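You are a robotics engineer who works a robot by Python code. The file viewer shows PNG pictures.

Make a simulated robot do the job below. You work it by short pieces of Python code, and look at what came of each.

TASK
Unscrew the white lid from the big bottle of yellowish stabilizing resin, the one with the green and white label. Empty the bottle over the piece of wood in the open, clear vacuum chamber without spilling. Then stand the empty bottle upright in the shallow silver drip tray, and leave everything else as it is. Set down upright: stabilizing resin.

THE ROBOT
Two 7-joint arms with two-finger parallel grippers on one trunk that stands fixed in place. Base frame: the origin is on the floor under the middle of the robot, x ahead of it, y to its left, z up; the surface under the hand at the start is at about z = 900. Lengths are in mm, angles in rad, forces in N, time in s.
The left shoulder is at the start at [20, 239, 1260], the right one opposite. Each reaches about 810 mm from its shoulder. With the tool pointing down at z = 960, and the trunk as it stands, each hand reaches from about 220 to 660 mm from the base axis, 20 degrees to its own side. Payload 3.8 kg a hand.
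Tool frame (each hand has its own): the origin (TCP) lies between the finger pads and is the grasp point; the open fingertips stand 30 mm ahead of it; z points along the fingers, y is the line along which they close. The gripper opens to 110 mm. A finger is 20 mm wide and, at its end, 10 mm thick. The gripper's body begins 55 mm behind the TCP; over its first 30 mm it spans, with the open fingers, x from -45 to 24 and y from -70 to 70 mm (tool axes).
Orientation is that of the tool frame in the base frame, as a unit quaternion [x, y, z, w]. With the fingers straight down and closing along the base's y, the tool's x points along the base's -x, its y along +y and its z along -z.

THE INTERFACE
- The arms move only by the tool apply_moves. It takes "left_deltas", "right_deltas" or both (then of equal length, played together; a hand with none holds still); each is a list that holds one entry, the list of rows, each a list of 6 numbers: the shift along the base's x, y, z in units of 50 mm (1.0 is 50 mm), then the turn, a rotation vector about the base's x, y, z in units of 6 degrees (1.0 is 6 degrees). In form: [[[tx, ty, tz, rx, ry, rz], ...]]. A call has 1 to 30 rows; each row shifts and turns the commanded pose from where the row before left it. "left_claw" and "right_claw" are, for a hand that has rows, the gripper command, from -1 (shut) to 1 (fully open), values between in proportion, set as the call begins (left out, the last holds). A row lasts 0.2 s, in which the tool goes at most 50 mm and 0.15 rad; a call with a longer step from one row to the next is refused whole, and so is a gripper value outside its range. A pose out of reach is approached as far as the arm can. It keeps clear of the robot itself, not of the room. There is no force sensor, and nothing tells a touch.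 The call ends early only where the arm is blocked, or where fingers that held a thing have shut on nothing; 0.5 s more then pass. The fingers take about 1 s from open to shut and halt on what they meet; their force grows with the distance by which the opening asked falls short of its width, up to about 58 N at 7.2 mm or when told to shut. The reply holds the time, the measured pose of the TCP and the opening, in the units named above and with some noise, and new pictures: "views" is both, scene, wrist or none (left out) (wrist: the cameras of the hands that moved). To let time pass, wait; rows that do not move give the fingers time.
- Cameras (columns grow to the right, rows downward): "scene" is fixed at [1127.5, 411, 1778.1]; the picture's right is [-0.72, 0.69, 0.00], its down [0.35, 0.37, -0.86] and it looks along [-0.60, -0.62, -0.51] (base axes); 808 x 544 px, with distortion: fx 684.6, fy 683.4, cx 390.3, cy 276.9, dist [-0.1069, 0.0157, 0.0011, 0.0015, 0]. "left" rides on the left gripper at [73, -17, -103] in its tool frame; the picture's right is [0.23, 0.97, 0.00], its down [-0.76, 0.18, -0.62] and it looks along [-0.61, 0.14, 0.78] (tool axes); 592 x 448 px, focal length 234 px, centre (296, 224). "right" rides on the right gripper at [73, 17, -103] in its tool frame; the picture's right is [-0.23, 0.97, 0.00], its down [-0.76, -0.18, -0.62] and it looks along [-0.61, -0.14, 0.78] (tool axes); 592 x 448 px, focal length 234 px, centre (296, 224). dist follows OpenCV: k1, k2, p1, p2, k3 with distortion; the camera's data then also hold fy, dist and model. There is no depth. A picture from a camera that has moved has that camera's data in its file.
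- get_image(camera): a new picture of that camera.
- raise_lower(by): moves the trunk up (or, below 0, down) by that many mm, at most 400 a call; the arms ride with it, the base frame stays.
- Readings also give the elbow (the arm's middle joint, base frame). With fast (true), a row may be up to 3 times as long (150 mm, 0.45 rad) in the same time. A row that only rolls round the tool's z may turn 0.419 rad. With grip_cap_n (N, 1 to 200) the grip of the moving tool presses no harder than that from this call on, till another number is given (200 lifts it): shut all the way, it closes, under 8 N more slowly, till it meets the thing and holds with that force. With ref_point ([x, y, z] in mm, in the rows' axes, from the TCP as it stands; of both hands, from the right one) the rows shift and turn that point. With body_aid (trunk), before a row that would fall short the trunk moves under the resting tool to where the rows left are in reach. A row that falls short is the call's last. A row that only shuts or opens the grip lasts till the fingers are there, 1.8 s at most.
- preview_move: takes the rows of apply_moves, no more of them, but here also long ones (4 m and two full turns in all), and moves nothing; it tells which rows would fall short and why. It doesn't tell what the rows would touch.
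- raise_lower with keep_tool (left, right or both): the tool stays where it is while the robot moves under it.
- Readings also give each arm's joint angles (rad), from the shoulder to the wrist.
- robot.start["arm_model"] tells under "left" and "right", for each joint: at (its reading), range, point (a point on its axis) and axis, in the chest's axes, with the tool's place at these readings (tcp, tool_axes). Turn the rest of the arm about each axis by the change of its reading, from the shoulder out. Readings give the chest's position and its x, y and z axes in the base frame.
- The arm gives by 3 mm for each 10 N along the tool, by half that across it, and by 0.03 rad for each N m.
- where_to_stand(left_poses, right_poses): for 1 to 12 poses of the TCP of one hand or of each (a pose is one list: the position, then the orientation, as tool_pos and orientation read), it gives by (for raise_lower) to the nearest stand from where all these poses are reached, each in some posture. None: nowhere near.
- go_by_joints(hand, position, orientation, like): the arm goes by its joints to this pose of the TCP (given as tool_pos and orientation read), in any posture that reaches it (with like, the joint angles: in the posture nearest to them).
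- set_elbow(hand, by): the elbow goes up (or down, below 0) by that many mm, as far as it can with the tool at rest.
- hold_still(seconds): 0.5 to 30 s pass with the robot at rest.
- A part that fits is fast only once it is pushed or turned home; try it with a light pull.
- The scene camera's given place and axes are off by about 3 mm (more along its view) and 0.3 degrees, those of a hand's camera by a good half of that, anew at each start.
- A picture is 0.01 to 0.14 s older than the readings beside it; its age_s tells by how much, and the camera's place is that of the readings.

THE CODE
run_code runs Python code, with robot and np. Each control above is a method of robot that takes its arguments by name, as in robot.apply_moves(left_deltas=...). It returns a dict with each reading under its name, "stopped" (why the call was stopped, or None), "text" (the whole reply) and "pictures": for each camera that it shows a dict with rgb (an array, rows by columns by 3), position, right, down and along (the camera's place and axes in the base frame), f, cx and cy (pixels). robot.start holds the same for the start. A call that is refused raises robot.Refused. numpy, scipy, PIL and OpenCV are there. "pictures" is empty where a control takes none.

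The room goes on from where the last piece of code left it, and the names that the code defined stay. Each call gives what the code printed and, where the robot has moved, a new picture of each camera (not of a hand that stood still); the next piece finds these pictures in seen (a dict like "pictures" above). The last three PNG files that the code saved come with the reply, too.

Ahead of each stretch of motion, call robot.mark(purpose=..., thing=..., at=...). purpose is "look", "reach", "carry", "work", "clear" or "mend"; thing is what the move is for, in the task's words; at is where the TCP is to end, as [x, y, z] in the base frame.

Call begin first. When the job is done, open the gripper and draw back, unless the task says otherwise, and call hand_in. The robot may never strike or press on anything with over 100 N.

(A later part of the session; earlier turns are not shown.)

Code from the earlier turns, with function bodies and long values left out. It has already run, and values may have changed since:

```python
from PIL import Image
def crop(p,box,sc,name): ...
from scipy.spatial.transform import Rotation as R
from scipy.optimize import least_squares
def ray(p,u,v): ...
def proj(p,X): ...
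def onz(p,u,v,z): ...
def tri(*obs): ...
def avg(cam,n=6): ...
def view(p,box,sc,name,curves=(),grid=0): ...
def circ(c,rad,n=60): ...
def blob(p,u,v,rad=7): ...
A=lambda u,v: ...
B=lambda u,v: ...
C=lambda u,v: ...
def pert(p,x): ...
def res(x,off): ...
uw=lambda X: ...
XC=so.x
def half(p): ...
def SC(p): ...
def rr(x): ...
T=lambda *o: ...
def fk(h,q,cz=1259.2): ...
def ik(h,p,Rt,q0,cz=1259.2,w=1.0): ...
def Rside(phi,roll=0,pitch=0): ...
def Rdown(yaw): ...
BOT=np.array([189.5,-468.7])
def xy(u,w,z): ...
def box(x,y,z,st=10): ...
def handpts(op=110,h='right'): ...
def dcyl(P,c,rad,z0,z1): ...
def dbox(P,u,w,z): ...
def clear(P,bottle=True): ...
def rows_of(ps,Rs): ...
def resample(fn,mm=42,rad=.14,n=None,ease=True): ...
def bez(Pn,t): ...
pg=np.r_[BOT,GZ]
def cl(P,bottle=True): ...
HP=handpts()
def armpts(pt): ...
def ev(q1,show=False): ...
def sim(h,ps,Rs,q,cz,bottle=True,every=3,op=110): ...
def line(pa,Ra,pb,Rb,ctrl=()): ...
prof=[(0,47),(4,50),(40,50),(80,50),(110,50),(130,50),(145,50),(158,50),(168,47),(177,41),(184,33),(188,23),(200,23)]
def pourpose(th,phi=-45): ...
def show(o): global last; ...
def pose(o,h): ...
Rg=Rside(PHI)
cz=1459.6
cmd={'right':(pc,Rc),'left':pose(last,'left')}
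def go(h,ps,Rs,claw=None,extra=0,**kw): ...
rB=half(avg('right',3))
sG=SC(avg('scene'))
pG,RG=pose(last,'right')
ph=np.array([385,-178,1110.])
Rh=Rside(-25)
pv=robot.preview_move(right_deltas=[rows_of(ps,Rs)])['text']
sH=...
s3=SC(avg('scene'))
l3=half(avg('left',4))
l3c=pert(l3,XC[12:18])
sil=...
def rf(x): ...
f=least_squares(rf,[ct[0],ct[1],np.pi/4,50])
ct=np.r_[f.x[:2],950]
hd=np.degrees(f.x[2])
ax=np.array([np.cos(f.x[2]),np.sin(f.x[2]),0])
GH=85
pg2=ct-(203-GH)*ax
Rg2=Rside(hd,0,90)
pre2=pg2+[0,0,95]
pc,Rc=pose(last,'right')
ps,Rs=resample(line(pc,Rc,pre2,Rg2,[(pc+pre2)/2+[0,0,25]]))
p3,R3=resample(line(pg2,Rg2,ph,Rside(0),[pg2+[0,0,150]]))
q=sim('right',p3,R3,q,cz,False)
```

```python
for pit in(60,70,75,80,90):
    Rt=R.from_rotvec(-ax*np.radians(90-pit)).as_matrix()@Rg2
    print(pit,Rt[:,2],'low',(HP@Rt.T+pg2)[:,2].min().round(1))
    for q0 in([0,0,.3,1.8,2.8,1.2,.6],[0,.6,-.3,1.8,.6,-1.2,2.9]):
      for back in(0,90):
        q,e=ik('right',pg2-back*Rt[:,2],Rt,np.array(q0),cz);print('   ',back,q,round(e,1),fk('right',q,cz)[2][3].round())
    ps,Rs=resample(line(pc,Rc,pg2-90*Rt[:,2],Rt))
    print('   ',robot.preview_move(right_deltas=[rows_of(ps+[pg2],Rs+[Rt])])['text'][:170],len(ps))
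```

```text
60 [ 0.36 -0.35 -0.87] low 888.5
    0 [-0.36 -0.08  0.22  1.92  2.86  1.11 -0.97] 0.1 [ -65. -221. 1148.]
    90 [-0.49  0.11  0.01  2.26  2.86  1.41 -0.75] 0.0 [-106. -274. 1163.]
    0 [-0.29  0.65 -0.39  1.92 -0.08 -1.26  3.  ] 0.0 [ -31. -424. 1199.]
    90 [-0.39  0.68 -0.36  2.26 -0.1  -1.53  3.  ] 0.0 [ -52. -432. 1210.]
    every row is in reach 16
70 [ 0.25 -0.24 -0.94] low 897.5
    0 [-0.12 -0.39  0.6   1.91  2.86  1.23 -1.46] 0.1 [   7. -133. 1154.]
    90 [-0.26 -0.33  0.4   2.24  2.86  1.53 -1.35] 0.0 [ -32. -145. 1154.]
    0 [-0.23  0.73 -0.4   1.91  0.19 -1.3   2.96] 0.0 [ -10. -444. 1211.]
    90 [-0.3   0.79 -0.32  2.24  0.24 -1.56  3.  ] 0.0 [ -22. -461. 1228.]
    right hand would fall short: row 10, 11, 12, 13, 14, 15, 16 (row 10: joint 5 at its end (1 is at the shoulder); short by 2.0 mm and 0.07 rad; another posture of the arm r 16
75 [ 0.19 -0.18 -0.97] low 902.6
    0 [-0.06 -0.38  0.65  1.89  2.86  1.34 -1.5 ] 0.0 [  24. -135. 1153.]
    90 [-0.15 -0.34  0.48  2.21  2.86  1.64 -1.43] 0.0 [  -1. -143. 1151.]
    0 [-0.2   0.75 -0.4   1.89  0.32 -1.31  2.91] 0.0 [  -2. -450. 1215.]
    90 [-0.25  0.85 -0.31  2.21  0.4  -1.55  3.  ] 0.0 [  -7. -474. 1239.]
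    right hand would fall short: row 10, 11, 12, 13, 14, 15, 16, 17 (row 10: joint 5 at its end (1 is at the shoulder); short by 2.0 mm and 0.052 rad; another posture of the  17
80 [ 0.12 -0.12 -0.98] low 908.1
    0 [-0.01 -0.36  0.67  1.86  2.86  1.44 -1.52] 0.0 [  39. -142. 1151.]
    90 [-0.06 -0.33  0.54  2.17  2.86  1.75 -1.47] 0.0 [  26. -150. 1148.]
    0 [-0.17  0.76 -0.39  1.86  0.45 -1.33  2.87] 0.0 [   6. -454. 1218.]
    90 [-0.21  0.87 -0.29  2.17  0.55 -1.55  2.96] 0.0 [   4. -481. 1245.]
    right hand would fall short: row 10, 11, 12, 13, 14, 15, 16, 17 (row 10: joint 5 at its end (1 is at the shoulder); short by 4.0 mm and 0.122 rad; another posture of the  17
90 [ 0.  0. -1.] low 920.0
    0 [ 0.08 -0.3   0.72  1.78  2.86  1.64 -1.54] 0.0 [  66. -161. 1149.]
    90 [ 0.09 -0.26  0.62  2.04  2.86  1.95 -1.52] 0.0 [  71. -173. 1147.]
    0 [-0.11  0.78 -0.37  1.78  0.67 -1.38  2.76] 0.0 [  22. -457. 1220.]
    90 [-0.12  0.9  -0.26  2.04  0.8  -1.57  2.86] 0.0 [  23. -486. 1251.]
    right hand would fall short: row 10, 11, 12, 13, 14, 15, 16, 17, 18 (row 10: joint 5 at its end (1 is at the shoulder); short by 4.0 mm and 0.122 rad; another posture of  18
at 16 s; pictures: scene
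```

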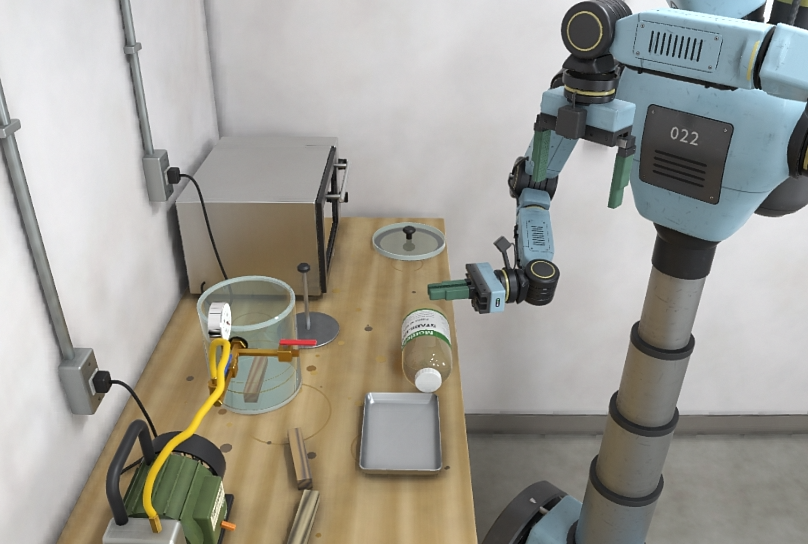

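```python
qc=np.array(last['right_joint angles'])
qpre,e=ik('right',pre2,Rg2,np.array([-.12,1.0,-.35,2.04,.9,-1.57,2.75]),cz);print(qpre,e)
def jline(h,qa,qb,pa,Ra,pb,Rb,lift=0):
    a0,A0,_=fk(h,qa,cz);b0,B0,_=fk(h,qb,cz);ra=R.from_matrix(Ra@A0.T).as_rotvec();rb=R.from_matrix(Rb@B0.T).as_rotvec()
    def f(t):
        a,b,_=fk(h,qa+(qb-qa)*t,cz)
        return a+(pa-a0)*(1-t)+(pb-b0)*t+[0,0,lift*4*t*(1-t)],R.from_rotvec(ra*(1-t)+rb*t).as_matrix()@R.from_matrix(b).as_matrix()
    return f
ps,Rs=resample(jline('right',qc,qpre,pc,Rc,pre2,Rg2))
q=sim('right',ps,Rs,qc,cz,False,every=1)
print([round((HP@b.T+a)[:,2].min()) for a,b in zip(ps,Rs)])
print(len(ps),robot.preview_move(right_deltas=[rows_of(ps+[pg2],Rs+[Rg2])])['text'])
pp=ps[::2]+[pre2,pg2,pre2+[0,0,50]]+[a+[0,0,50] for a in ps[::-2]];RR=Rs[::2]+[Rg2]*3+Rs[::-2]
print(robot.preview_move(right_deltas=[rows_of(pp,RR)])['text'])
```

```text
[-0.1   0.95 -0.3   2.05  0.84 -1.54  2.9 ] 0.0008533801918811155
0 [ 293. -319. 1097.] [-0.45  0.55 -0.57  2.02  1.68  1.32  1.81] 0.0 ('bench', 152) [ -81. -395. 1194.] 183
1 [ 300. -314. 1100.] [-0.44  0.57 -0.58  2.02  1.68  1.29  1.82] 0.0 ('bench', 154) [ -76. -399. 1195.] 182
2 [ 314. -305. 1106.] [-0.41  0.6  -0.6   2.02  1.66  1.23  1.86] 0.0 ('bench', 156) [ -67. -408. 1198.] 179
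3 [ 331. -289. 1114.] [-0.37  0.65 -0.63  2.02  1.65  1.15  1.91] 0.0 ('bench', 160) [ -54. -420. 1202.] 176
4 [ 345. -272. 1121.] [-0.33  0.7  -0.66  2.02  1.63  1.05  1.96] 0.0 ('bench', 162) [ -41. -432. 1207.] 173
5 [ 357. -254. 1126.] [-0.28  0.74 -0.69  2.02  1.61  0.96  2.01] 0.0 ('bench', 164) [ -28. -443. 1213.] 172
6 [ 365. -236. 1130.] [-0.24  0.78 -0.72  2.02  1.6   0.85  2.05] 0.0 ('valve', 162) [ -16. -453. 1219.] 171
7 [ 371. -219. 1131.] [-0.19  0.83 -0.75  2.03  1.58  0.75  2.09] 0.0 ('valve', 161) [  -3. -463. 1227.] 172
8 [ 373. -203. 1129.] [-0.15  0.87 -0.78  2.03  1.57  0.64  2.13] 0.0 ('valve', 167) [   8. -471. 1235.] 173
9 [ 373. -189. 1125.] [-0.1   0.91 -0.8   2.03  1.58  0.52  2.15] 0.0 ('valve', 177) [  19. -479. 1243.] 176
10 [ 370. -179. 1117.] [-0.06  0.94 -0.83  2.03  1.6   0.39  2.15] 0.0 ('bench', 178) [  28. -487. 1251.] 180
11 [ 366. -172. 1107.] [-0.01  0.98 -0.86  2.03  1.68  0.27  2.1 ] 0.0 ('bench', 174) [  37. -494. 1261.] 185
12 [ 360. -170. 1096.] [ 0.11  1.04 -0.98  2.04  1.88  0.2   1.96] 0.0 ('bench', 169) [  57. -504. 1278.] 191
13 [ 353. -173. 1083.] [ 0.34  1.11 -1.23  2.04  2.13  0.19  1.79] 0.0 ('bench', 163) [  85. -515. 1304.] 198
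14 [ 346. -181. 1071.] [ 0.63  1.15 -1.55  2.04  2.4   0.18  1.63] 0.0 ('bench', 147) [ 114. -521. 1332.] 193
15 [ 339. -193. 1059.] [ 0.96  1.15 -1.91  2.04  2.64  0.19  1.48] 0.0 ('bench', 132) [ 142. -522. 1362.] 195
16 [ 332. -210. 1049.] [ 1.26  1.11 -2.24  2.04  2.84  0.2   1.4 ] 0.0 ('bench', 118) [ 170. -517. 1392.] 204
17 [ 325. -230. 1040.] [ 1.53  1.01 -2.57  2.04  2.86  0.23  1.52] 0.1 ('bench', 107) [ 205. -503. 1427.] 220
18 [ 318. -252. 1035.] [ 1.48  1.02 -2.57  1.98  2.86  0.19  1.5 ] 31.6 ('bench', 100) [ 199. -506. 1419.] 207
19 [ 311. -277. 1033.] [ 1.44  1.05 -2.57  1.93  2.86  0.16  1.48] 63.4 ('bench', 97) [ 191. -510. 1412.] 192
20 [ 305. -303. 1033.] [ 1.4   1.08 -2.57  1.88  2.86  0.16  1.46] 95.1 ('bench', 98) [ 179. -516. 1407.] 177
21 [ 299. -329. 1037.] [ 1.36  1.13 -2.57  1.87  2.86  0.21  1.43] 126.3 ('bench', 104) [ 163. -524. 1404.] 166
22 [ 294. -348. 1042.] [ 1.33  1.18 -2.57  1.89  2.86  0.29  1.39] 147.4 ('bench', 111) [ 147. -531. 1403.] 165
23 [ 292. -357. 1045.] [ 1.32  1.21 -2.57  1.91  2.86  0.35  1.36] 157.6 ('bench', 115) [ 138. -535. 1403.] 167
[1047, 1047, 1047, 1048, 1050, 1053, 1058, 1065, 1072, 1078, 1077, 1072, 1067, 1062, 1047, 1032, 1018, 1007, 1000, 997, 998, 1004, 1011, 1015]
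24 every row is in reach
right hand would fall short: row 26 (row 26: the arm would meet the robot's body; short by 11.0 mm and 0.052 rad; another posture of the arm reaches the last pose; with body_aid the robot looks for a place from which the rows are in reach)
at 16 s; pictures: scene
```

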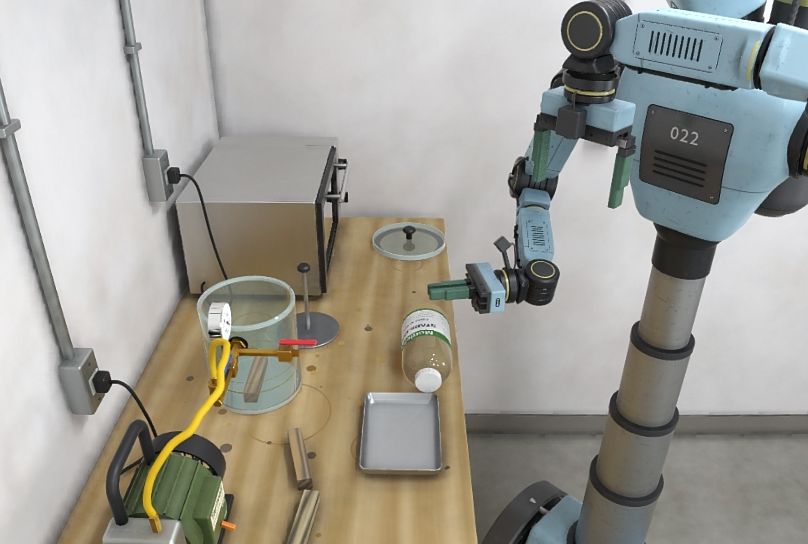

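```python
def dlying(P):
    d=P-ct;a=d@ax;rad=np.linalg.norm(d-np.outer(a,ax),axis=1)-50;b=np.maximum(a,-203-a)
    return np.where((rad>0)&(b>0),np.hypot(rad,b),np.maximum(rad,b)).min()
pre2=pg2+[0,0,105]
qpre,e=ik('right',pre2,Rg2,np.array([-.12,1.0,-.35,2.04,.9,-1.57,2.75]),cz)
fj=jline('right',qc,qpre,pc,Rc,pre2,Rg2)
def fin(t):
    a,b=fj(t);return a+[0,0,42*6.75*t*t*(1-t)],b
ps,Rs=resample(fin)
print([round(dlying(HP@b.T+a)) for a,b in zip(ps,Rs)])
print(len(ps),robot.preview_move(right_deltas=[rows_of(ps+[pg2],Rs+[Rg2])])['text'])
psin,Rsin=ps,Rs
for pm,phm,pit in(([400,-210,1130],45,0),([400,-210,1130],45,-10),([400,-210,1090],45,10),([400,-210,1060],45,20),([420,-230,1150],45,0)):
    pp=ps[::2]+[pre2,pg2,pre2,np.array(pm,float),ph,pourpose(0)[0],pourpose(80)[0],pourpose(165)[0]];RR=Rs[::2]+[Rg2]*3+[Rside(phm,0,pit),Rh,pourpose(0)[1],pourpose(80)[1],pourpose(165)[1]]
    print(pm,pit,len(pp)-1,robot.preview_move(right_deltas=[rows_of(pp,RR)])['text'][:140])
```

```text
[73, 71, 69, 71, 76, 83, 91, 99, 105, 110, 113, 113, 112, 110, 107, 101, 78, 56, 43, 35, 33, 36, 40, 43]
24 every row is in reach
[400, -210, 1130] 0 19 right hand would fall short: row 16, 17 (row 16: the arm would meet the robot's body; short by 15.0 mm and 0.454 rad; another posture of the
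[400, -210, 1130] -10 19 right hand would fall short: row 16, 17 (row 16: the arm would meet the robot's body; short by 15.0 mm and 0.489 rad; another posture of the
[400, -210, 1090] 10 19 every row is in reach
[400, -210, 1060] 20 19 right hand would fall short: row 16 (row 16: the arm would meet the robot's body; short by 17.0 mm and 0.349 rad; another posture of the arm
[420, -230, 1150] 0 19 every row is in reach
at 16 s; pictures: scene
```

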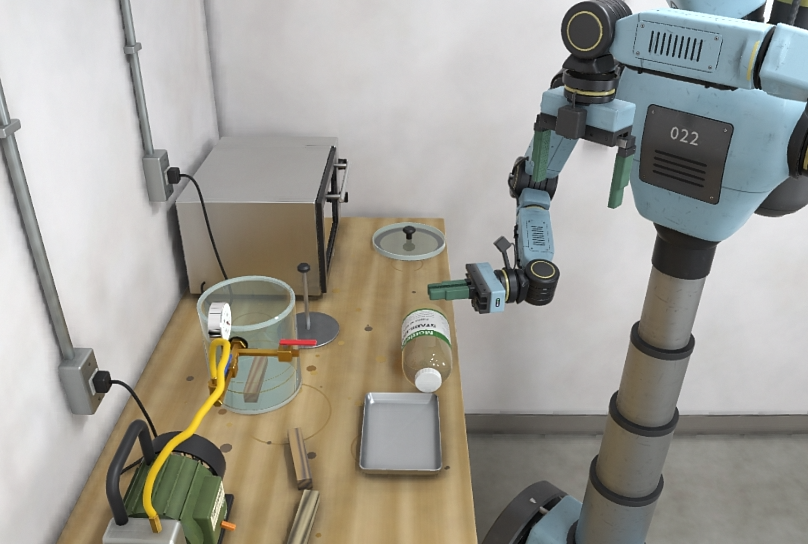

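```python
robot.mark(purpose='mend',thing='bottle of stabilizing resin',at=pg2.tolist())
go('right',psin,Rsin,claw=1)
rC=half(avg('right',4));sC=SC(avg('scene',4))
def ring(c,a,rad,n=60):
    a=a/np.linalg.norm(a);e1=np.cross(a,[.3,.1,.9]);e1/=np.linalg.norm(e1);e2=np.cross(a,e1);t=np.linspace(0,2*np.pi,n,endpoint=False)
    return c+rad*(np.outer(np.cos(t),e1)+np.outer(np.sin(t),e2))
def bcurves(ct,ax): return [ring(ct,ax,25),ring(ct-14*ax,ax,25)]+[ring(ct-d*ax,ax,50) for d in(48,87,140,195)]
view(rC,(100,0,500,300),3,'a.png',bcurves(ct,ax));view(sC,(350,240,490,410),6,'b.png',bcurves(ct,ax))
```

```text
t: 22.8
left_tool_pos: [354.3, -35.6, 1438.8]
left_orientation: [0.0, 1.0, 0.0, 0.0]
left_opening: 109.9
left_joint angles: [2.058, 0.154, -1.599, 1.651, -1.087, 1.58, -1.649]
left_elbow: [304.8, 256.2, 1610.3]
right_tool_pos: [292.6, -357.2, 1057.4]
right_orientation: [0.921, 0.389, 0.0, -0.001]
right_opening: 110.0
right_joint angles: [-0.115, 0.939, -0.257, 2.08, 0.843, -1.583, 2.896]
right_elbow: [26.0, -493.0, 1263.0]
right joints allow a turn about the tool's z of: [0.698, -6.109]
trunk travel left (down, up): [-557.0, 13.0]
chest position: [0.0, -1.0, 1460.4]
chest axes: [[1.0, 0.0, 0.0], [0.0, 1.0, 0.0], [0.0, 0.0, 1.0]]
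stopped: None | aim [ 291.82 -356.9  1055.  ]
at 23 s; pictures: scene, right, a.png, b.png
```

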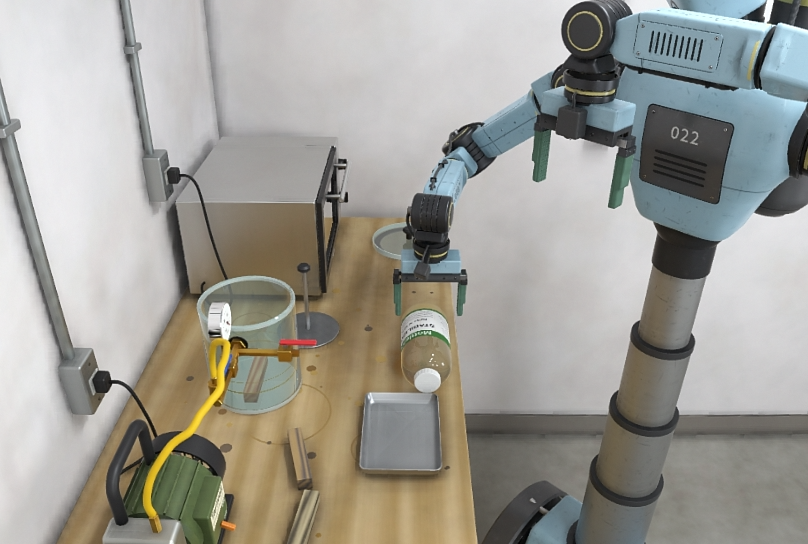

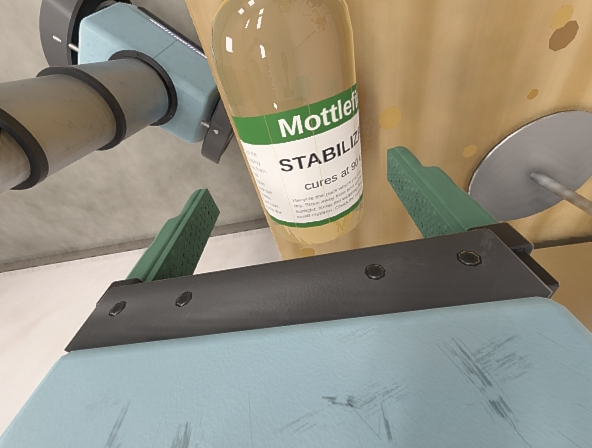

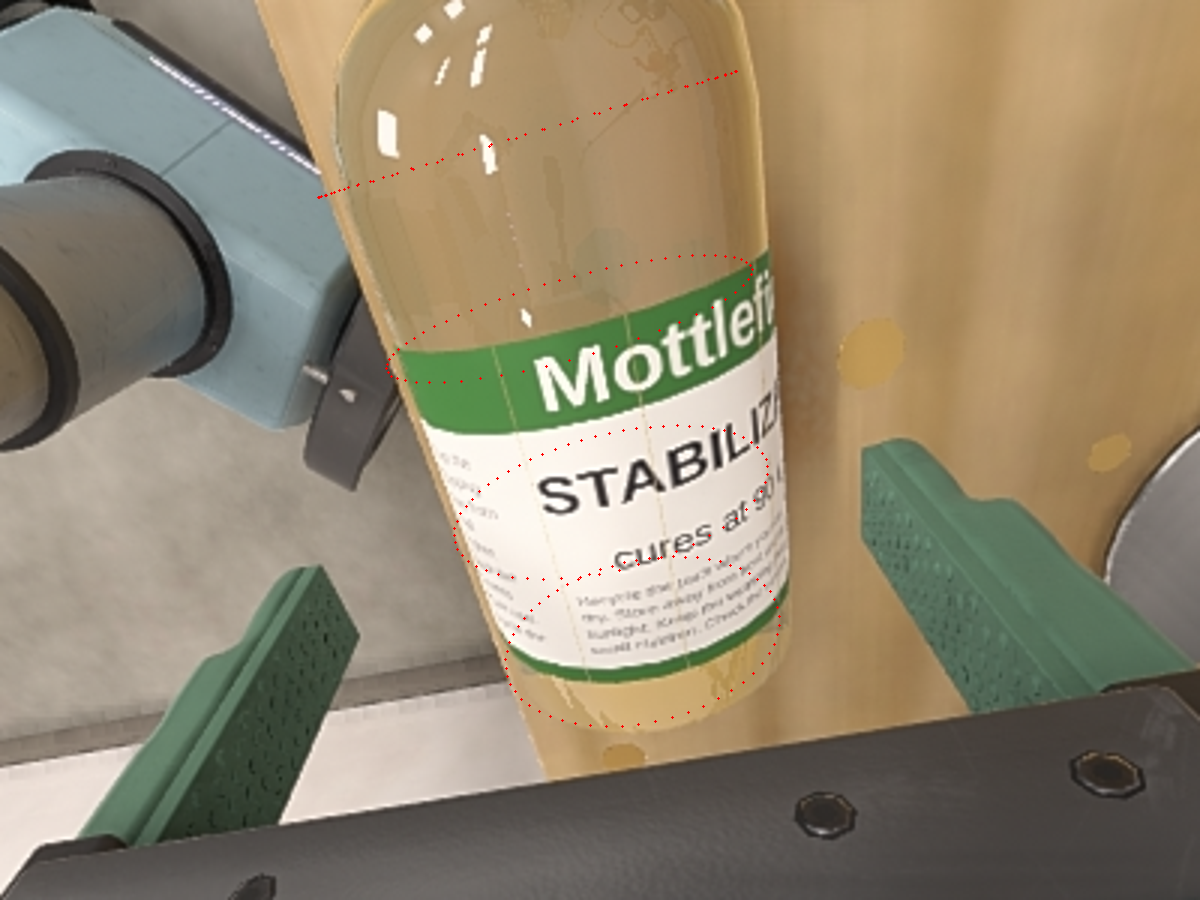

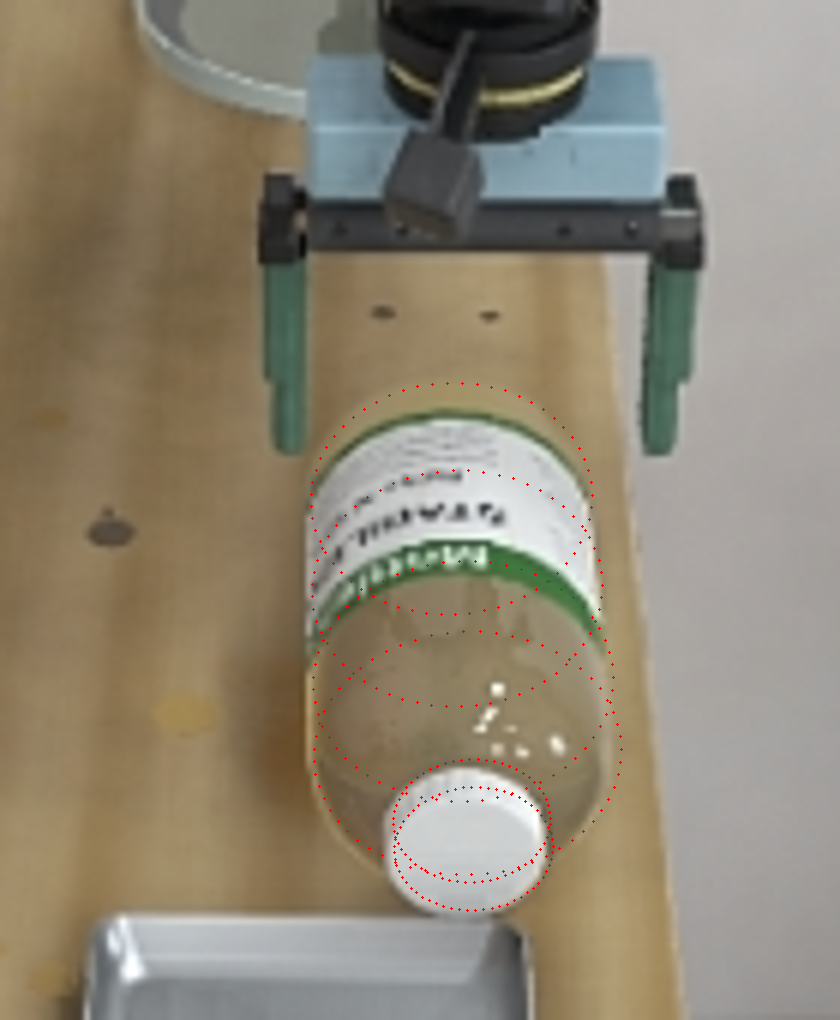

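```python
H=lambda u,v:(100+u/3-.5,v/3-.5)
pc,Rc=pose(last,'right')
for pts in([H(346,205),H(399,352),H(462,520),H(505,635)],[H(762,130),H(770,255),H(782,450),H(790,590)]):
    o_=[]
    for u,v in pts:
        o,d=ray(rC,u,v);n=np.cross(ax,d);n/=np.linalg.norm(n);o_.append((o-ct)@n)
    print(np.array(o_))
# first, standing view
for pts in([H(305,240),H(378,415),H(460,615)],[H(741,125),H(755,315),H(773,540)]):
    o_=[]
    for u,v in pts:
        o,d=ray(rB,u,v);n=np.cross([0,0,1],d);n/=np.linalg.norm(n);o_.append((o-np.r_[BOT,0])@n)
    print(np.array(o_))
tips=np.array([[10,55,30],[-10,55,30],[10,-55,30],[-10,-55,30],[10,55,-40],[10,-55,-40]])@Rc.T+pc
view(sC,(380,260,480,400),8,'b.png',[tips],grid=10)
Image.fromarray(np.clip(128+3*(sC['rgb'].astype(int)-s3['rgb']),0,255).astype(np.uint8)).crop((340,280,480,490)).resize((700,1050)).save('a.png')
```

```text
[44.77 45.33 45.48 45.64]
[-54.49 -54.48 -54.34 -54.01]
[49.59 49.52 49.81]
[-50.35 -50.24 -50.46]
at 23 s; pictures: b.png, a.png
```

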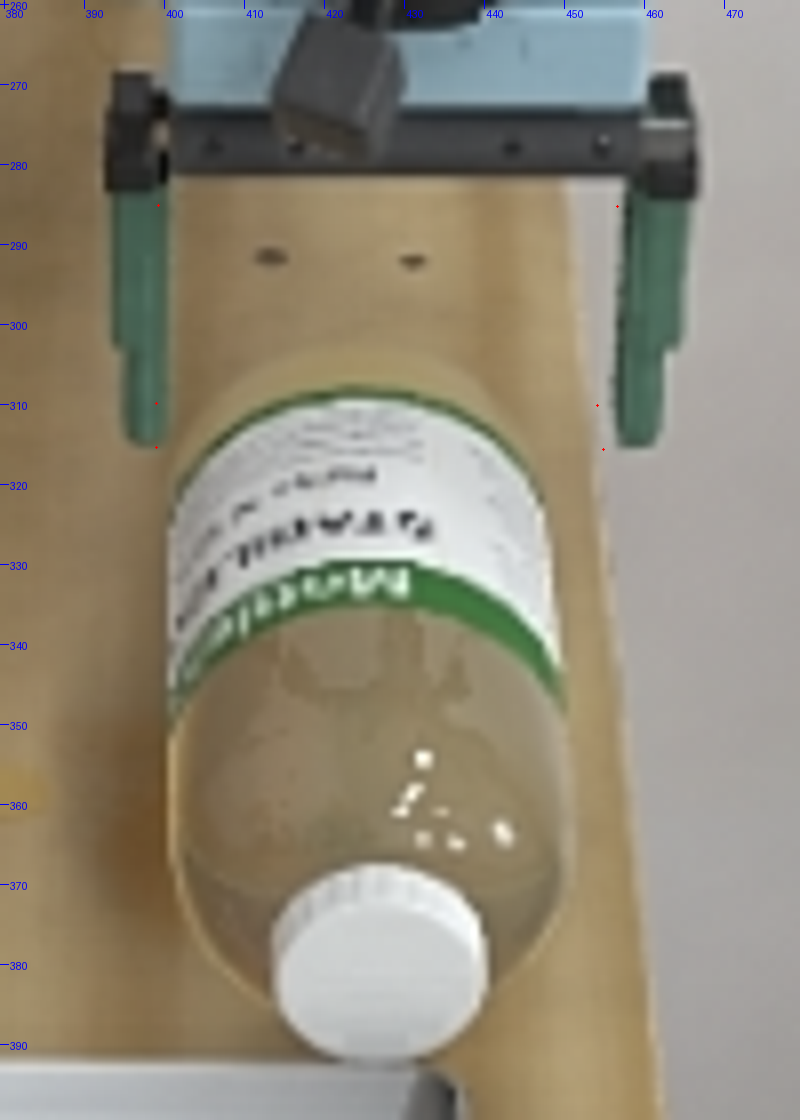

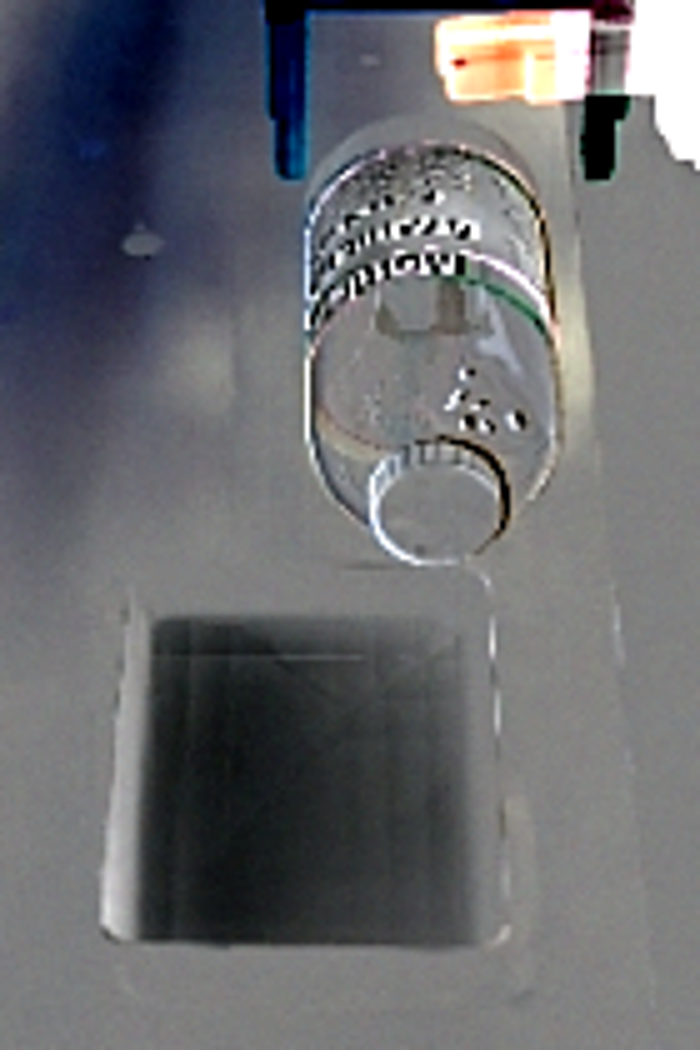

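```python
wv=np.array([ax[1],-ax[0],0]);ct=ct+4*wv
pg2=ct-(203-GH)*ax+[0,0,-2]
ps,Rs=resample(line(pc,Rg2,pg2,Rg2,[np.r_[pg2[:2],1035],np.r_[pg2[:2],1010]]),mm=24)
go('right',ps,Rs)
if last['stopped'] is None:
    show(robot.apply_moves(right_deltas=[[[0]*6]*3],right_claw=-1,grip_cap_n=200))
rD=half(avg('right',4));sD=SC(avg('scene',4));pD,RD=pose(last,'right')
view(sD,(380,270,480,400),8,'b.png',grid=10)
```

```text
t: 24.8
left_tool_pos: [354.4, -35.7, 1438.8]
left_orientation: [0.0, 1.0, 0.0, 0.0]
left_opening: 109.9
left_joint angles: [2.059, 0.154, -1.599, 1.649, -1.086, 1.581, -1.649]
left_elbow: [307.1, 261.6, 1610.1]
right_tool_pos: [295.1, -356.7, 944.8]
right_orientation: [0.921, 0.39, 0.002, 0.001]
right_opening: 110.0
right_joint angles: [-0.117, 0.738, -0.335, 1.763, 0.644, -1.384, 2.724]
right_elbow: [20.8, -449.8, 1217.7]
right joints allow a turn about the tool's z of: [1.396, -6.283]
trunk travel left (down, up): [-557.0, 13.0]
chest position: [0.4, 0.3, 1460.0]
chest axes: [[1.0, 0.0, 0.0], [0.0, 1.0, 0.0], [0.0, 0.0, 1.0]]
stopped: None | aim [ 294.69 -359.68  948.  ]
t: 25.9
left_tool_pos: [354.6, -35.8, 1438.7]
left_orientation: [0.0, 1.0, 0.0, 0.0]
left_opening: 109.9
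left_joint angles: [2.059, 0.154, -1.599, 1.649, -1.086, 1.581, -1.649]
left_elbow: [307.1, 261.6, 1610.1]
right_tool_pos: [295.6, -357.2, 945.1]
right_orientation: [0.921, 0.389, 0.002, 0.001]
right_opening: 99.6
right_joint angles: [-0.115, 0.738, -0.333, 1.763, 0.646, -1.384, 2.724]
right_elbow: [19.6, -449.2, 1213.4]
right joints allow a turn about the tool's z of: [1.396, -6.283]
trunk travel left (down, up): [-557.0, 13.0]
chest position: [0.6, 0.2, 1460.0]
chest axes: [[1.0, 0.0, -0.0002], [0.0, 1.0, 0.0001], [0.0002, -0.0001, 1.0]]
at 26 s; pictures: scene, right, b.png
```

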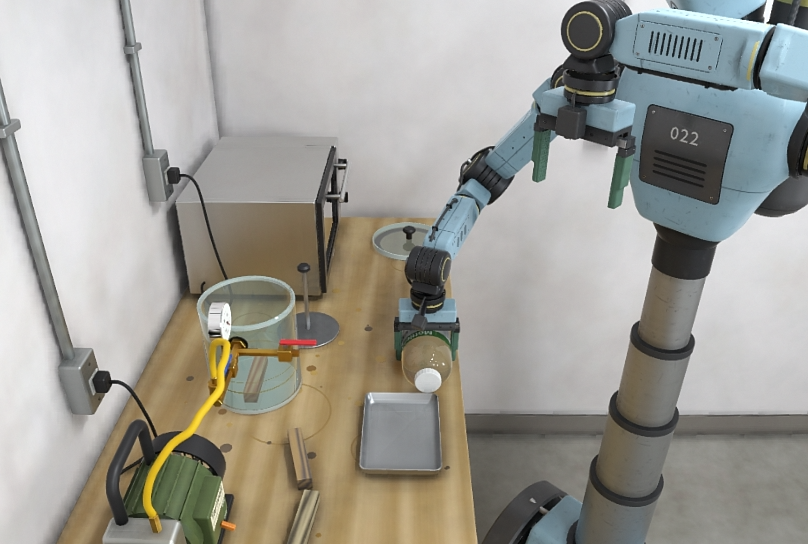

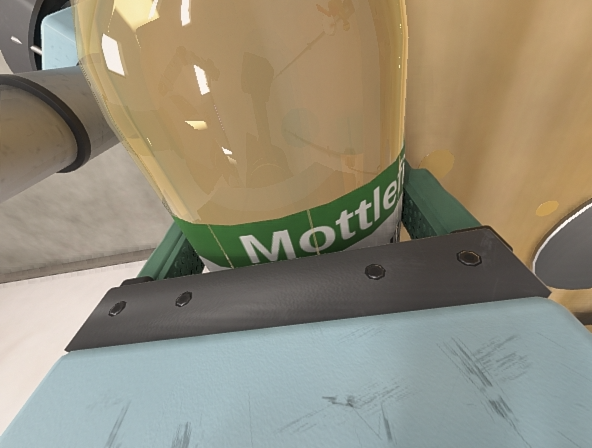

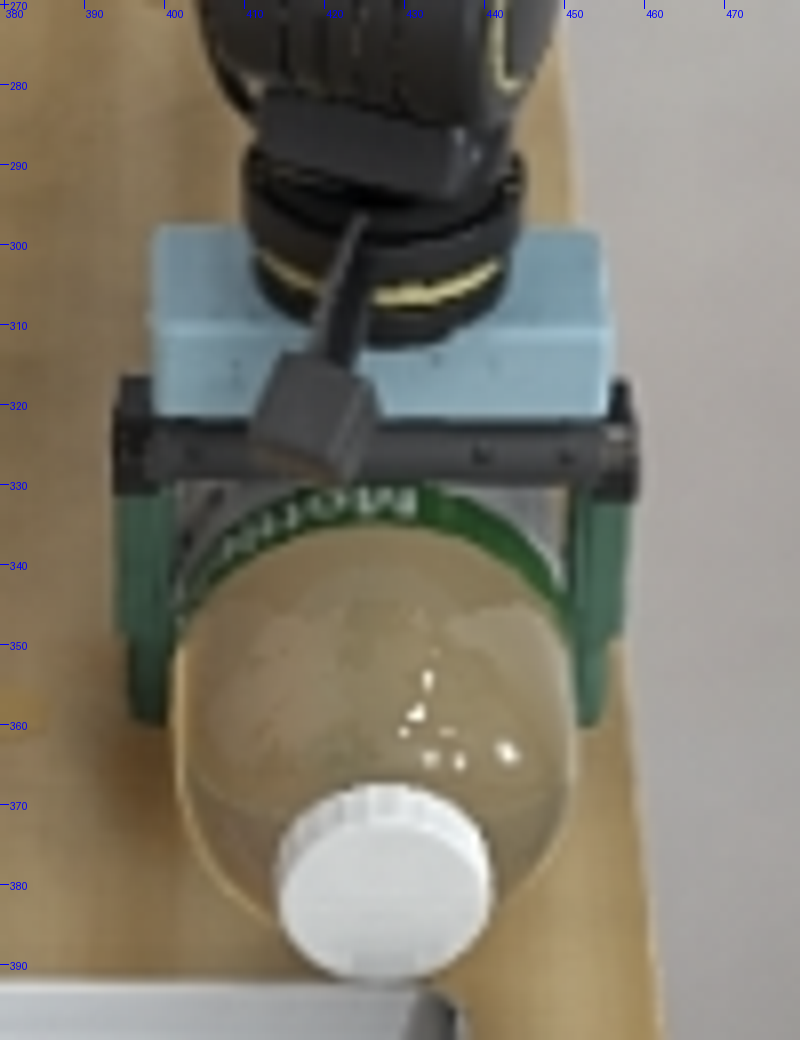

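```python
c0=pre2+(pg2-pc)
go('right',[c0+[0,0,z] for z in(0,2,5,9,13,16)],[Rg2]*6,claw=-1)
rE=half(avg('right',4));sE=SC(avg('scene',4))
view(sE,(380,270,480,400),8,'b.png',grid=10)
Image.fromarray(np.vstack([rD['rgb'][130:290,100:460],rE['rgb'][130:290,100:460]])).resize((1080,960),Image.BICUBIC).save('a.png')
```

```text
t: 28.0
left_tool_pos: [357.4, -37.1, 1438.2]
left_orientation: [0.0, 1.0, 0.0, 0.0]
left_opening: 109.9
left_joint angles: [2.059, 0.154, -1.597, 1.649, -1.086, 1.583, -1.649]
left_elbow: [307.1, 261.6, 1610.1]
right_tool_pos: [292.6, -359.1, 960.5]
right_orientation: [0.921, 0.389, 0.001, 0.001]
right_opening: 99.6
right_joint angles: [-0.126, 0.768, -0.323, 1.817, 0.668, -1.415, 2.749]
right_elbow: [17.7, -458.3, 1220.9]
right joints allow a turn about the tool's z of: [1.396, -6.283]
trunk travel left (down, up): [-557.0, 13.0]
chest position: [0.8, -0.1, 1459.9]
chest axes: [[1.0, 0.0, -0.0004], [0.0, 1.0, 0.0004], [0.0004, -0.0004, 1.0]]
stopped: None | aim [ 293.9  -359.38  961.6 ]
at 28 s; pictures: scene, right, b.png, a.png
```

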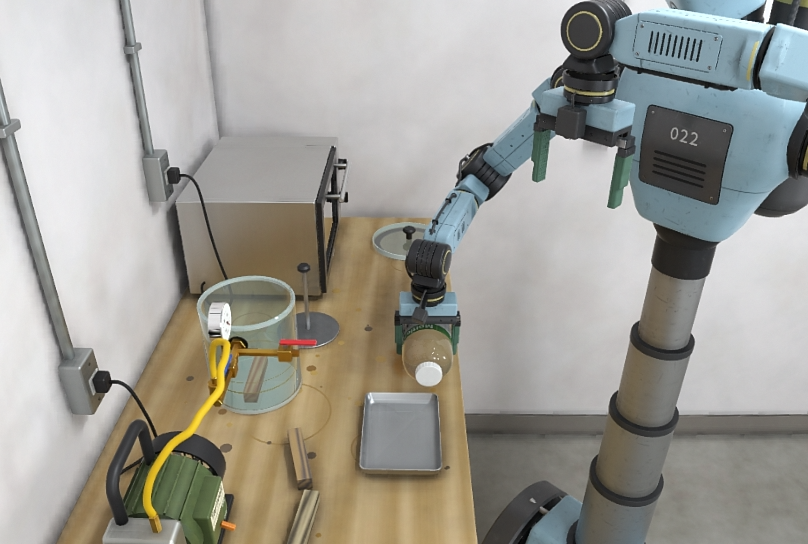

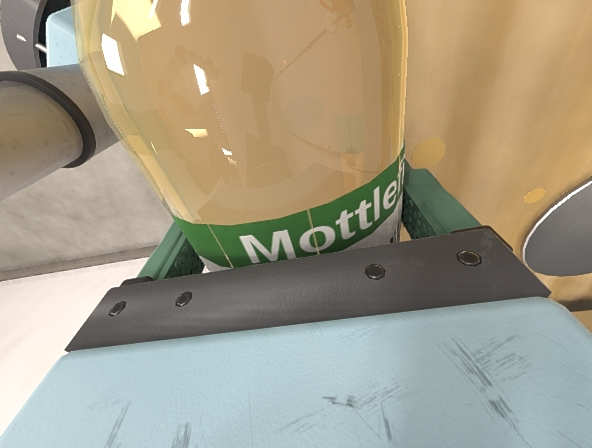

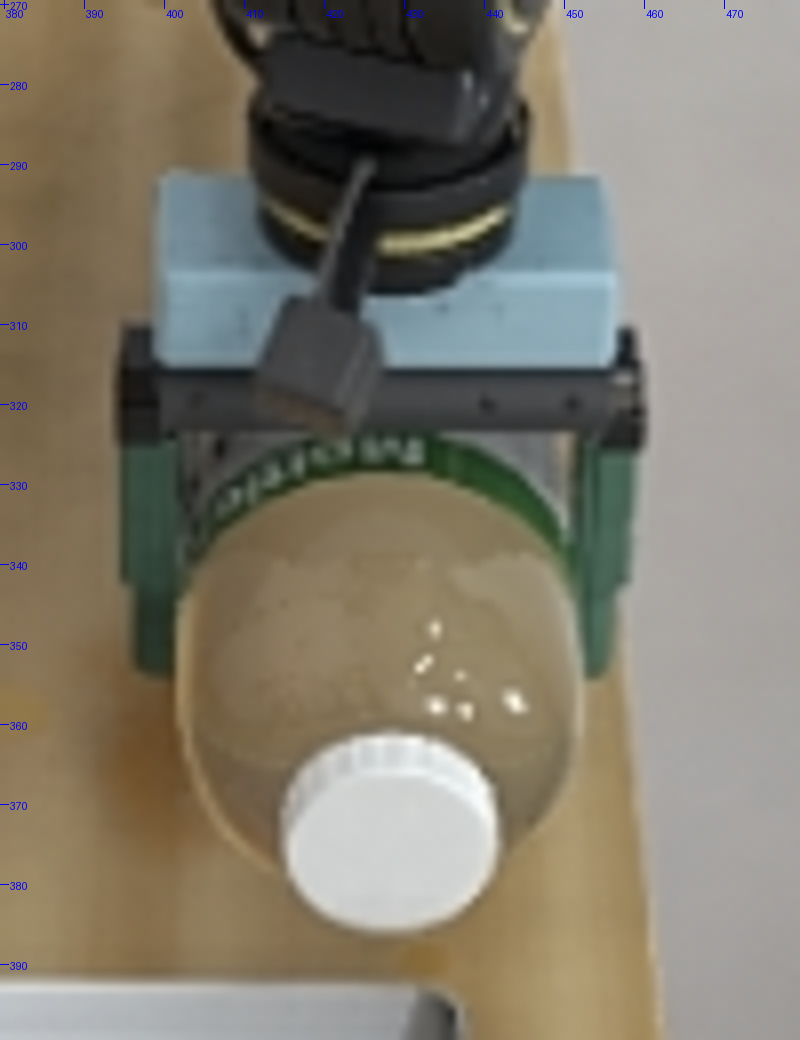

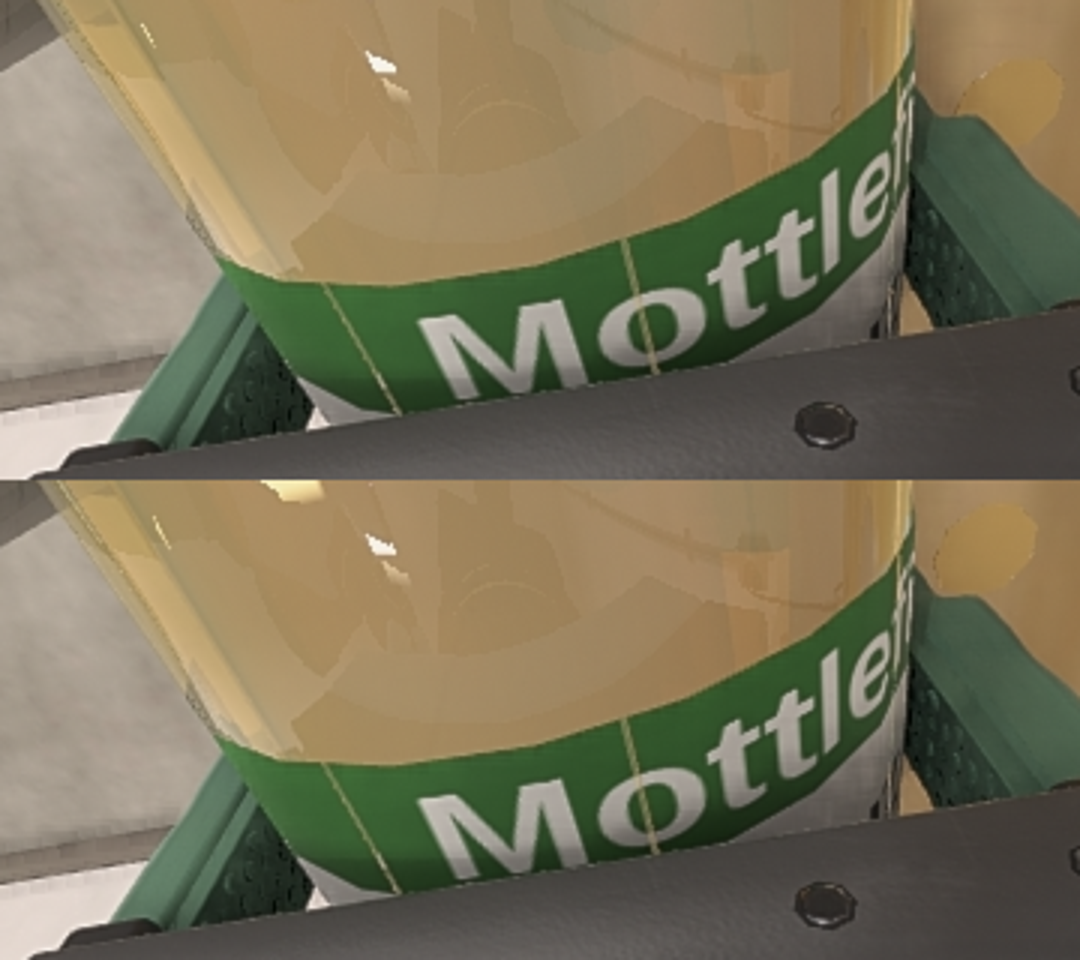

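```python
BP=np.array([[h-GH,rd*np.cos(a),rd*np.sin(a)-4.5] for h in np.arange(0,204,4) for rd in[np.interp(h,*np.array(prof).T)] for a in np.linspace(0,2*np.pi,24,endpoint=False)])
qc=np.array(last['right_joint angles']);c1,_=cmd['right']
def upright_path(phiu,q5,pu):
    Ru=Rside(phiu);qu,e=ik('right',pu,Ru,np.array([-.3,.75,-.4,1.7,q5,.9,2.3]),cz)
    fj=jline('right',qc,qu,c1,Rg2,pu,Ru)
    def f(t):
        a,b=fj(t);p=c1*(1-t)+pu*t
        p[2]=pu[2]*t+c1[2]*(1-t)+42*4*t*(1-t)*(1.15-.3*t)
        return p,b
    return resample(f,mm=20,rad=.1)+(qu,)
pu=xy(-10,470,1000);pk=xy(335,430,990)
for phiu in(-25,-10,0,10):
    ps,Rs,qu=upright_path(phiu,1.3,pu)
    print(phiu,qu,len(ps),[round((BP@b.T+a)[:,2].min()) for a,b in zip(ps,Rs)],min(dbox(BP@b.T+a,(70,268),(438,578),(900,920)).min() for a,b in zip(ps,Rs)))
    pp=ps+[pu+[0,0,40],pk+[0,0,40],pourpose(0)[0],pourpose(80)[0],pourpose(165)[0]];RR=Rs+[Rs[-1],Rside(0),pourpose(0)[1],pourpose(80)[1],pourpose(165)[1]]
    print('   ',robot.preview_move(right_deltas=[rows_of(pp,RR)[:30]])['text'][:170])
```

```text
-25 [-0.38  0.44 -0.44  1.58  1.42  1.01  2.2 ] 26 [916, 917, 918, 919, 920, 921, 922, 923, 924, 925, 926, 927, 927, 928, 929, 929, 930, 929, 929, 928, 926, 924, 921, 919, 916, 915] 21.707363324421138
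    right hand would fall short: row 23, 26, 27, 28 (row 23: the arm would meet the robot's body; short by 3.0 mm and 0.087 rad; another posture of the arm reaches the last p
-10 [-0.39  0.61 -0.53  1.58  1.31  0.91  2.41] 23 [916, 917, 919, 921, 923, 925, 926, 927, 928, 928, 929, 929, 929, 929, 928, 928, 926, 925, 923, 921, 918, 916, 915] 21.707363324421138
    right hand would fall short: row 24, 25 (row 24: the arm would meet the robot's body; short by 160.0 mm and 0.07 rad; another posture of the arm reaches the last pose; wi
0 [-0.36  0.73 -0.61  1.55  1.21  0.89  2.58] 22 [916, 917, 920, 923, 925, 927, 929, 930, 930, 930, 930, 930, 929, 928, 927, 926, 924, 922, 920, 918, 916, 915] 21.707363324421138
    right hand would fall short: row 23, 24 (row 23: the arm would meet the robot's body; short by 121.0 mm and 0.0 rad; another posture of the arm reaches the last pose; wit
10 [-0.3   0.84 -0.71  1.51  1.08  0.89  2.77] 20 [916, 918, 921, 925, 928, 930, 931, 932, 932, 932, 931, 930, 928, 927, 925, 923, 920, 918, 916, 915] 21.707363324421138
    right hand would fall short: row 21, 22 (row 21: the arm would meet the robot's body; short by 100.0 mm and 0.035 rad; another posture of the arm reaches the last pose; w
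at 28 s; pictures: scene
```

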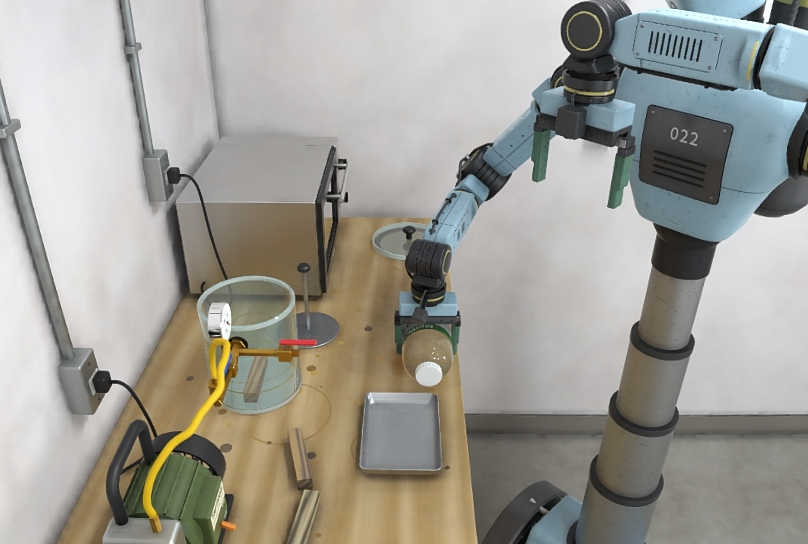

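```python
def upright2(phiu,k,pu):
    def f(t):
        Rt=Rside(hd+(phiu-hd)*t**k,0,90*(1-t));p=c1*(1-t)+pu*t
        low=(BP@Rt.T)[:,2].min();p[2]=916*(1-t)+(pu[2]-GH)*t+8*4*t*(1-t)-low
        if t==0:p=c1
        return p,Rt
    return resample(f,mm=20,rad=.1)
for pu in(xy(-10,470,1000),xy(5,500,1000),xy(160,505,1020)):
  for phiu,k in((46,1),(20,4),(20,2),(0,4),(0,2),(0,1)):
    ps,Rs=upright2(phiu,k,pu)
    pp=ps+[np.r_[pu[:2],1030],pk+[0,0,40],pourpose(0)[0],pourpose(80)[0],pourpose(165)[0]];RR=Rs+[Rs[-1],Rside(15),pourpose(0)[1],pourpose(80)[1],pourpose(165)[1]]
    print(uw(pu).round(),phiu,k,len(ps)-1,robot.preview_move(right_deltas=[rows_of(pp,RR)[:30]])['text'][:130])
```

```text
[ -10.  470. 1000.] 46 1 18 every row is in reach
[ -10.  470. 1000.] 20 4 19 every row is in reach
[ -10.  470. 1000.] 20 2 19 every row is in reach
[ -10.  470. 1000.] 0 4 22 every row is in reach
[ -10.  470. 1000.] 0 2 21 every row is in reach
[ -10.  470. 1000.] 0 1 20 every row is in reach
[   5.  500. 1000.] 46 1 18 every row is in reach
[   5.  500. 1000.] 20 4 19 every row is in reach
[   5.  500. 1000.] 20 2 19 every row is in reach
[   5.  500. 1000.] 0 4 22 every row is in reach
[   5.  500. 1000.] 0 2 21 every row is in reach
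[   5.  500. 1000.] 0 1 20 every row is in reach
[ 160.  505. 1020.] 46 1 18 every row is in reach
[ 160.  505. 1020.] 20 4 19 every row is in reach
[ 160.  505. 1020.] 20 2 19 every row is in reach
[ 160.  505. 1020.] 0 4 22 every row is in reach
[ 160.  505. 1020.] 0 2 21 every row is in reach
[ 160.  505. 1020.] 0 1 20 every row is in reach
at 28 s; pictures: scene
```

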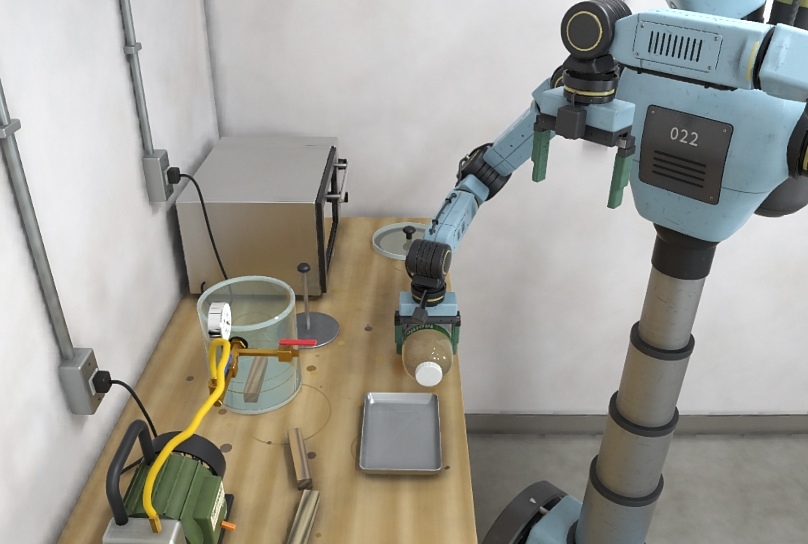

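```python
pu=xy(-10,470,1000);ps,Rs=upright2(15,2,pu)
print([clear(HP@b.T+a,False)[1] for a,b in zip(ps,Rs)],np.abs(np.array(rows_of(ps,Rs))).max(0))
robot.mark(purpose='mend',thing='bottle of stabilizing resin',at=pu.tolist())
go('right',ps,Rs,claw=-1)
rF=half(avg('right',4));sF=SC(avg('scene',4))
pc,Rc=pose(last,'right');capT=np.array([203-GH,0,-4.5]);capW=pc+Rc@capT
view(sF,(370,260,490,400),7,'b.png',bcurves(capW,Rc[:,0]),grid=10)
Image.fromarray(np.vstack([rD['rgb'][130:290,100:460],rF['rgb'][130:290,100:460]])).resize((1080,960),Image.BICUBIC).save('a.png')
```

```text
[32, 35, 41, 49, 57, 64, 70, 76, 81, 85, 89, 92, 94, 95, 91, 83, 74, 65, 56, 50] [0.04 0.03 0.17 0.67 0.75 0.5 ]
t: 32.2
left_tool_pos: [357.4, -37.1, 1438.2]
left_orientation: [0.0, 1.0, 0.0, 0.0]
left_opening: 109.9
left_joint angles: [2.059, 0.154, -1.599, 1.649, -1.086, 1.581, -1.649]
left_elbow: [307.1, 261.6, 1610.1]
right_tool_pos: [324.0, -338.4, 1000.0]
right_orientation: [0.702, 0.091, 0.701, -0.091]
right_opening: 99.6
right_joint angles: [-0.398, 0.009, 0.468, 1.484, 2.175, -0.866, 0.986]
right_elbow: [-81.5, -255.3, 1152.5]
right joints allow a turn about the tool's z of: [2.443, -4.014]
trunk travel left (down, up): [-557.0, 13.0]
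chest position: [1.0, 0.0, 1461.2]
chest axes: [[1.0, 0.0, -0.0004], [0.0, 1.0, 0.0004], [0.0004, -0.0004, 1.0]]
stopped: None | aim [ 325.27 -339.41 1000.  ]
at 32 s; pictures: scene, right, b.png, a.png
```

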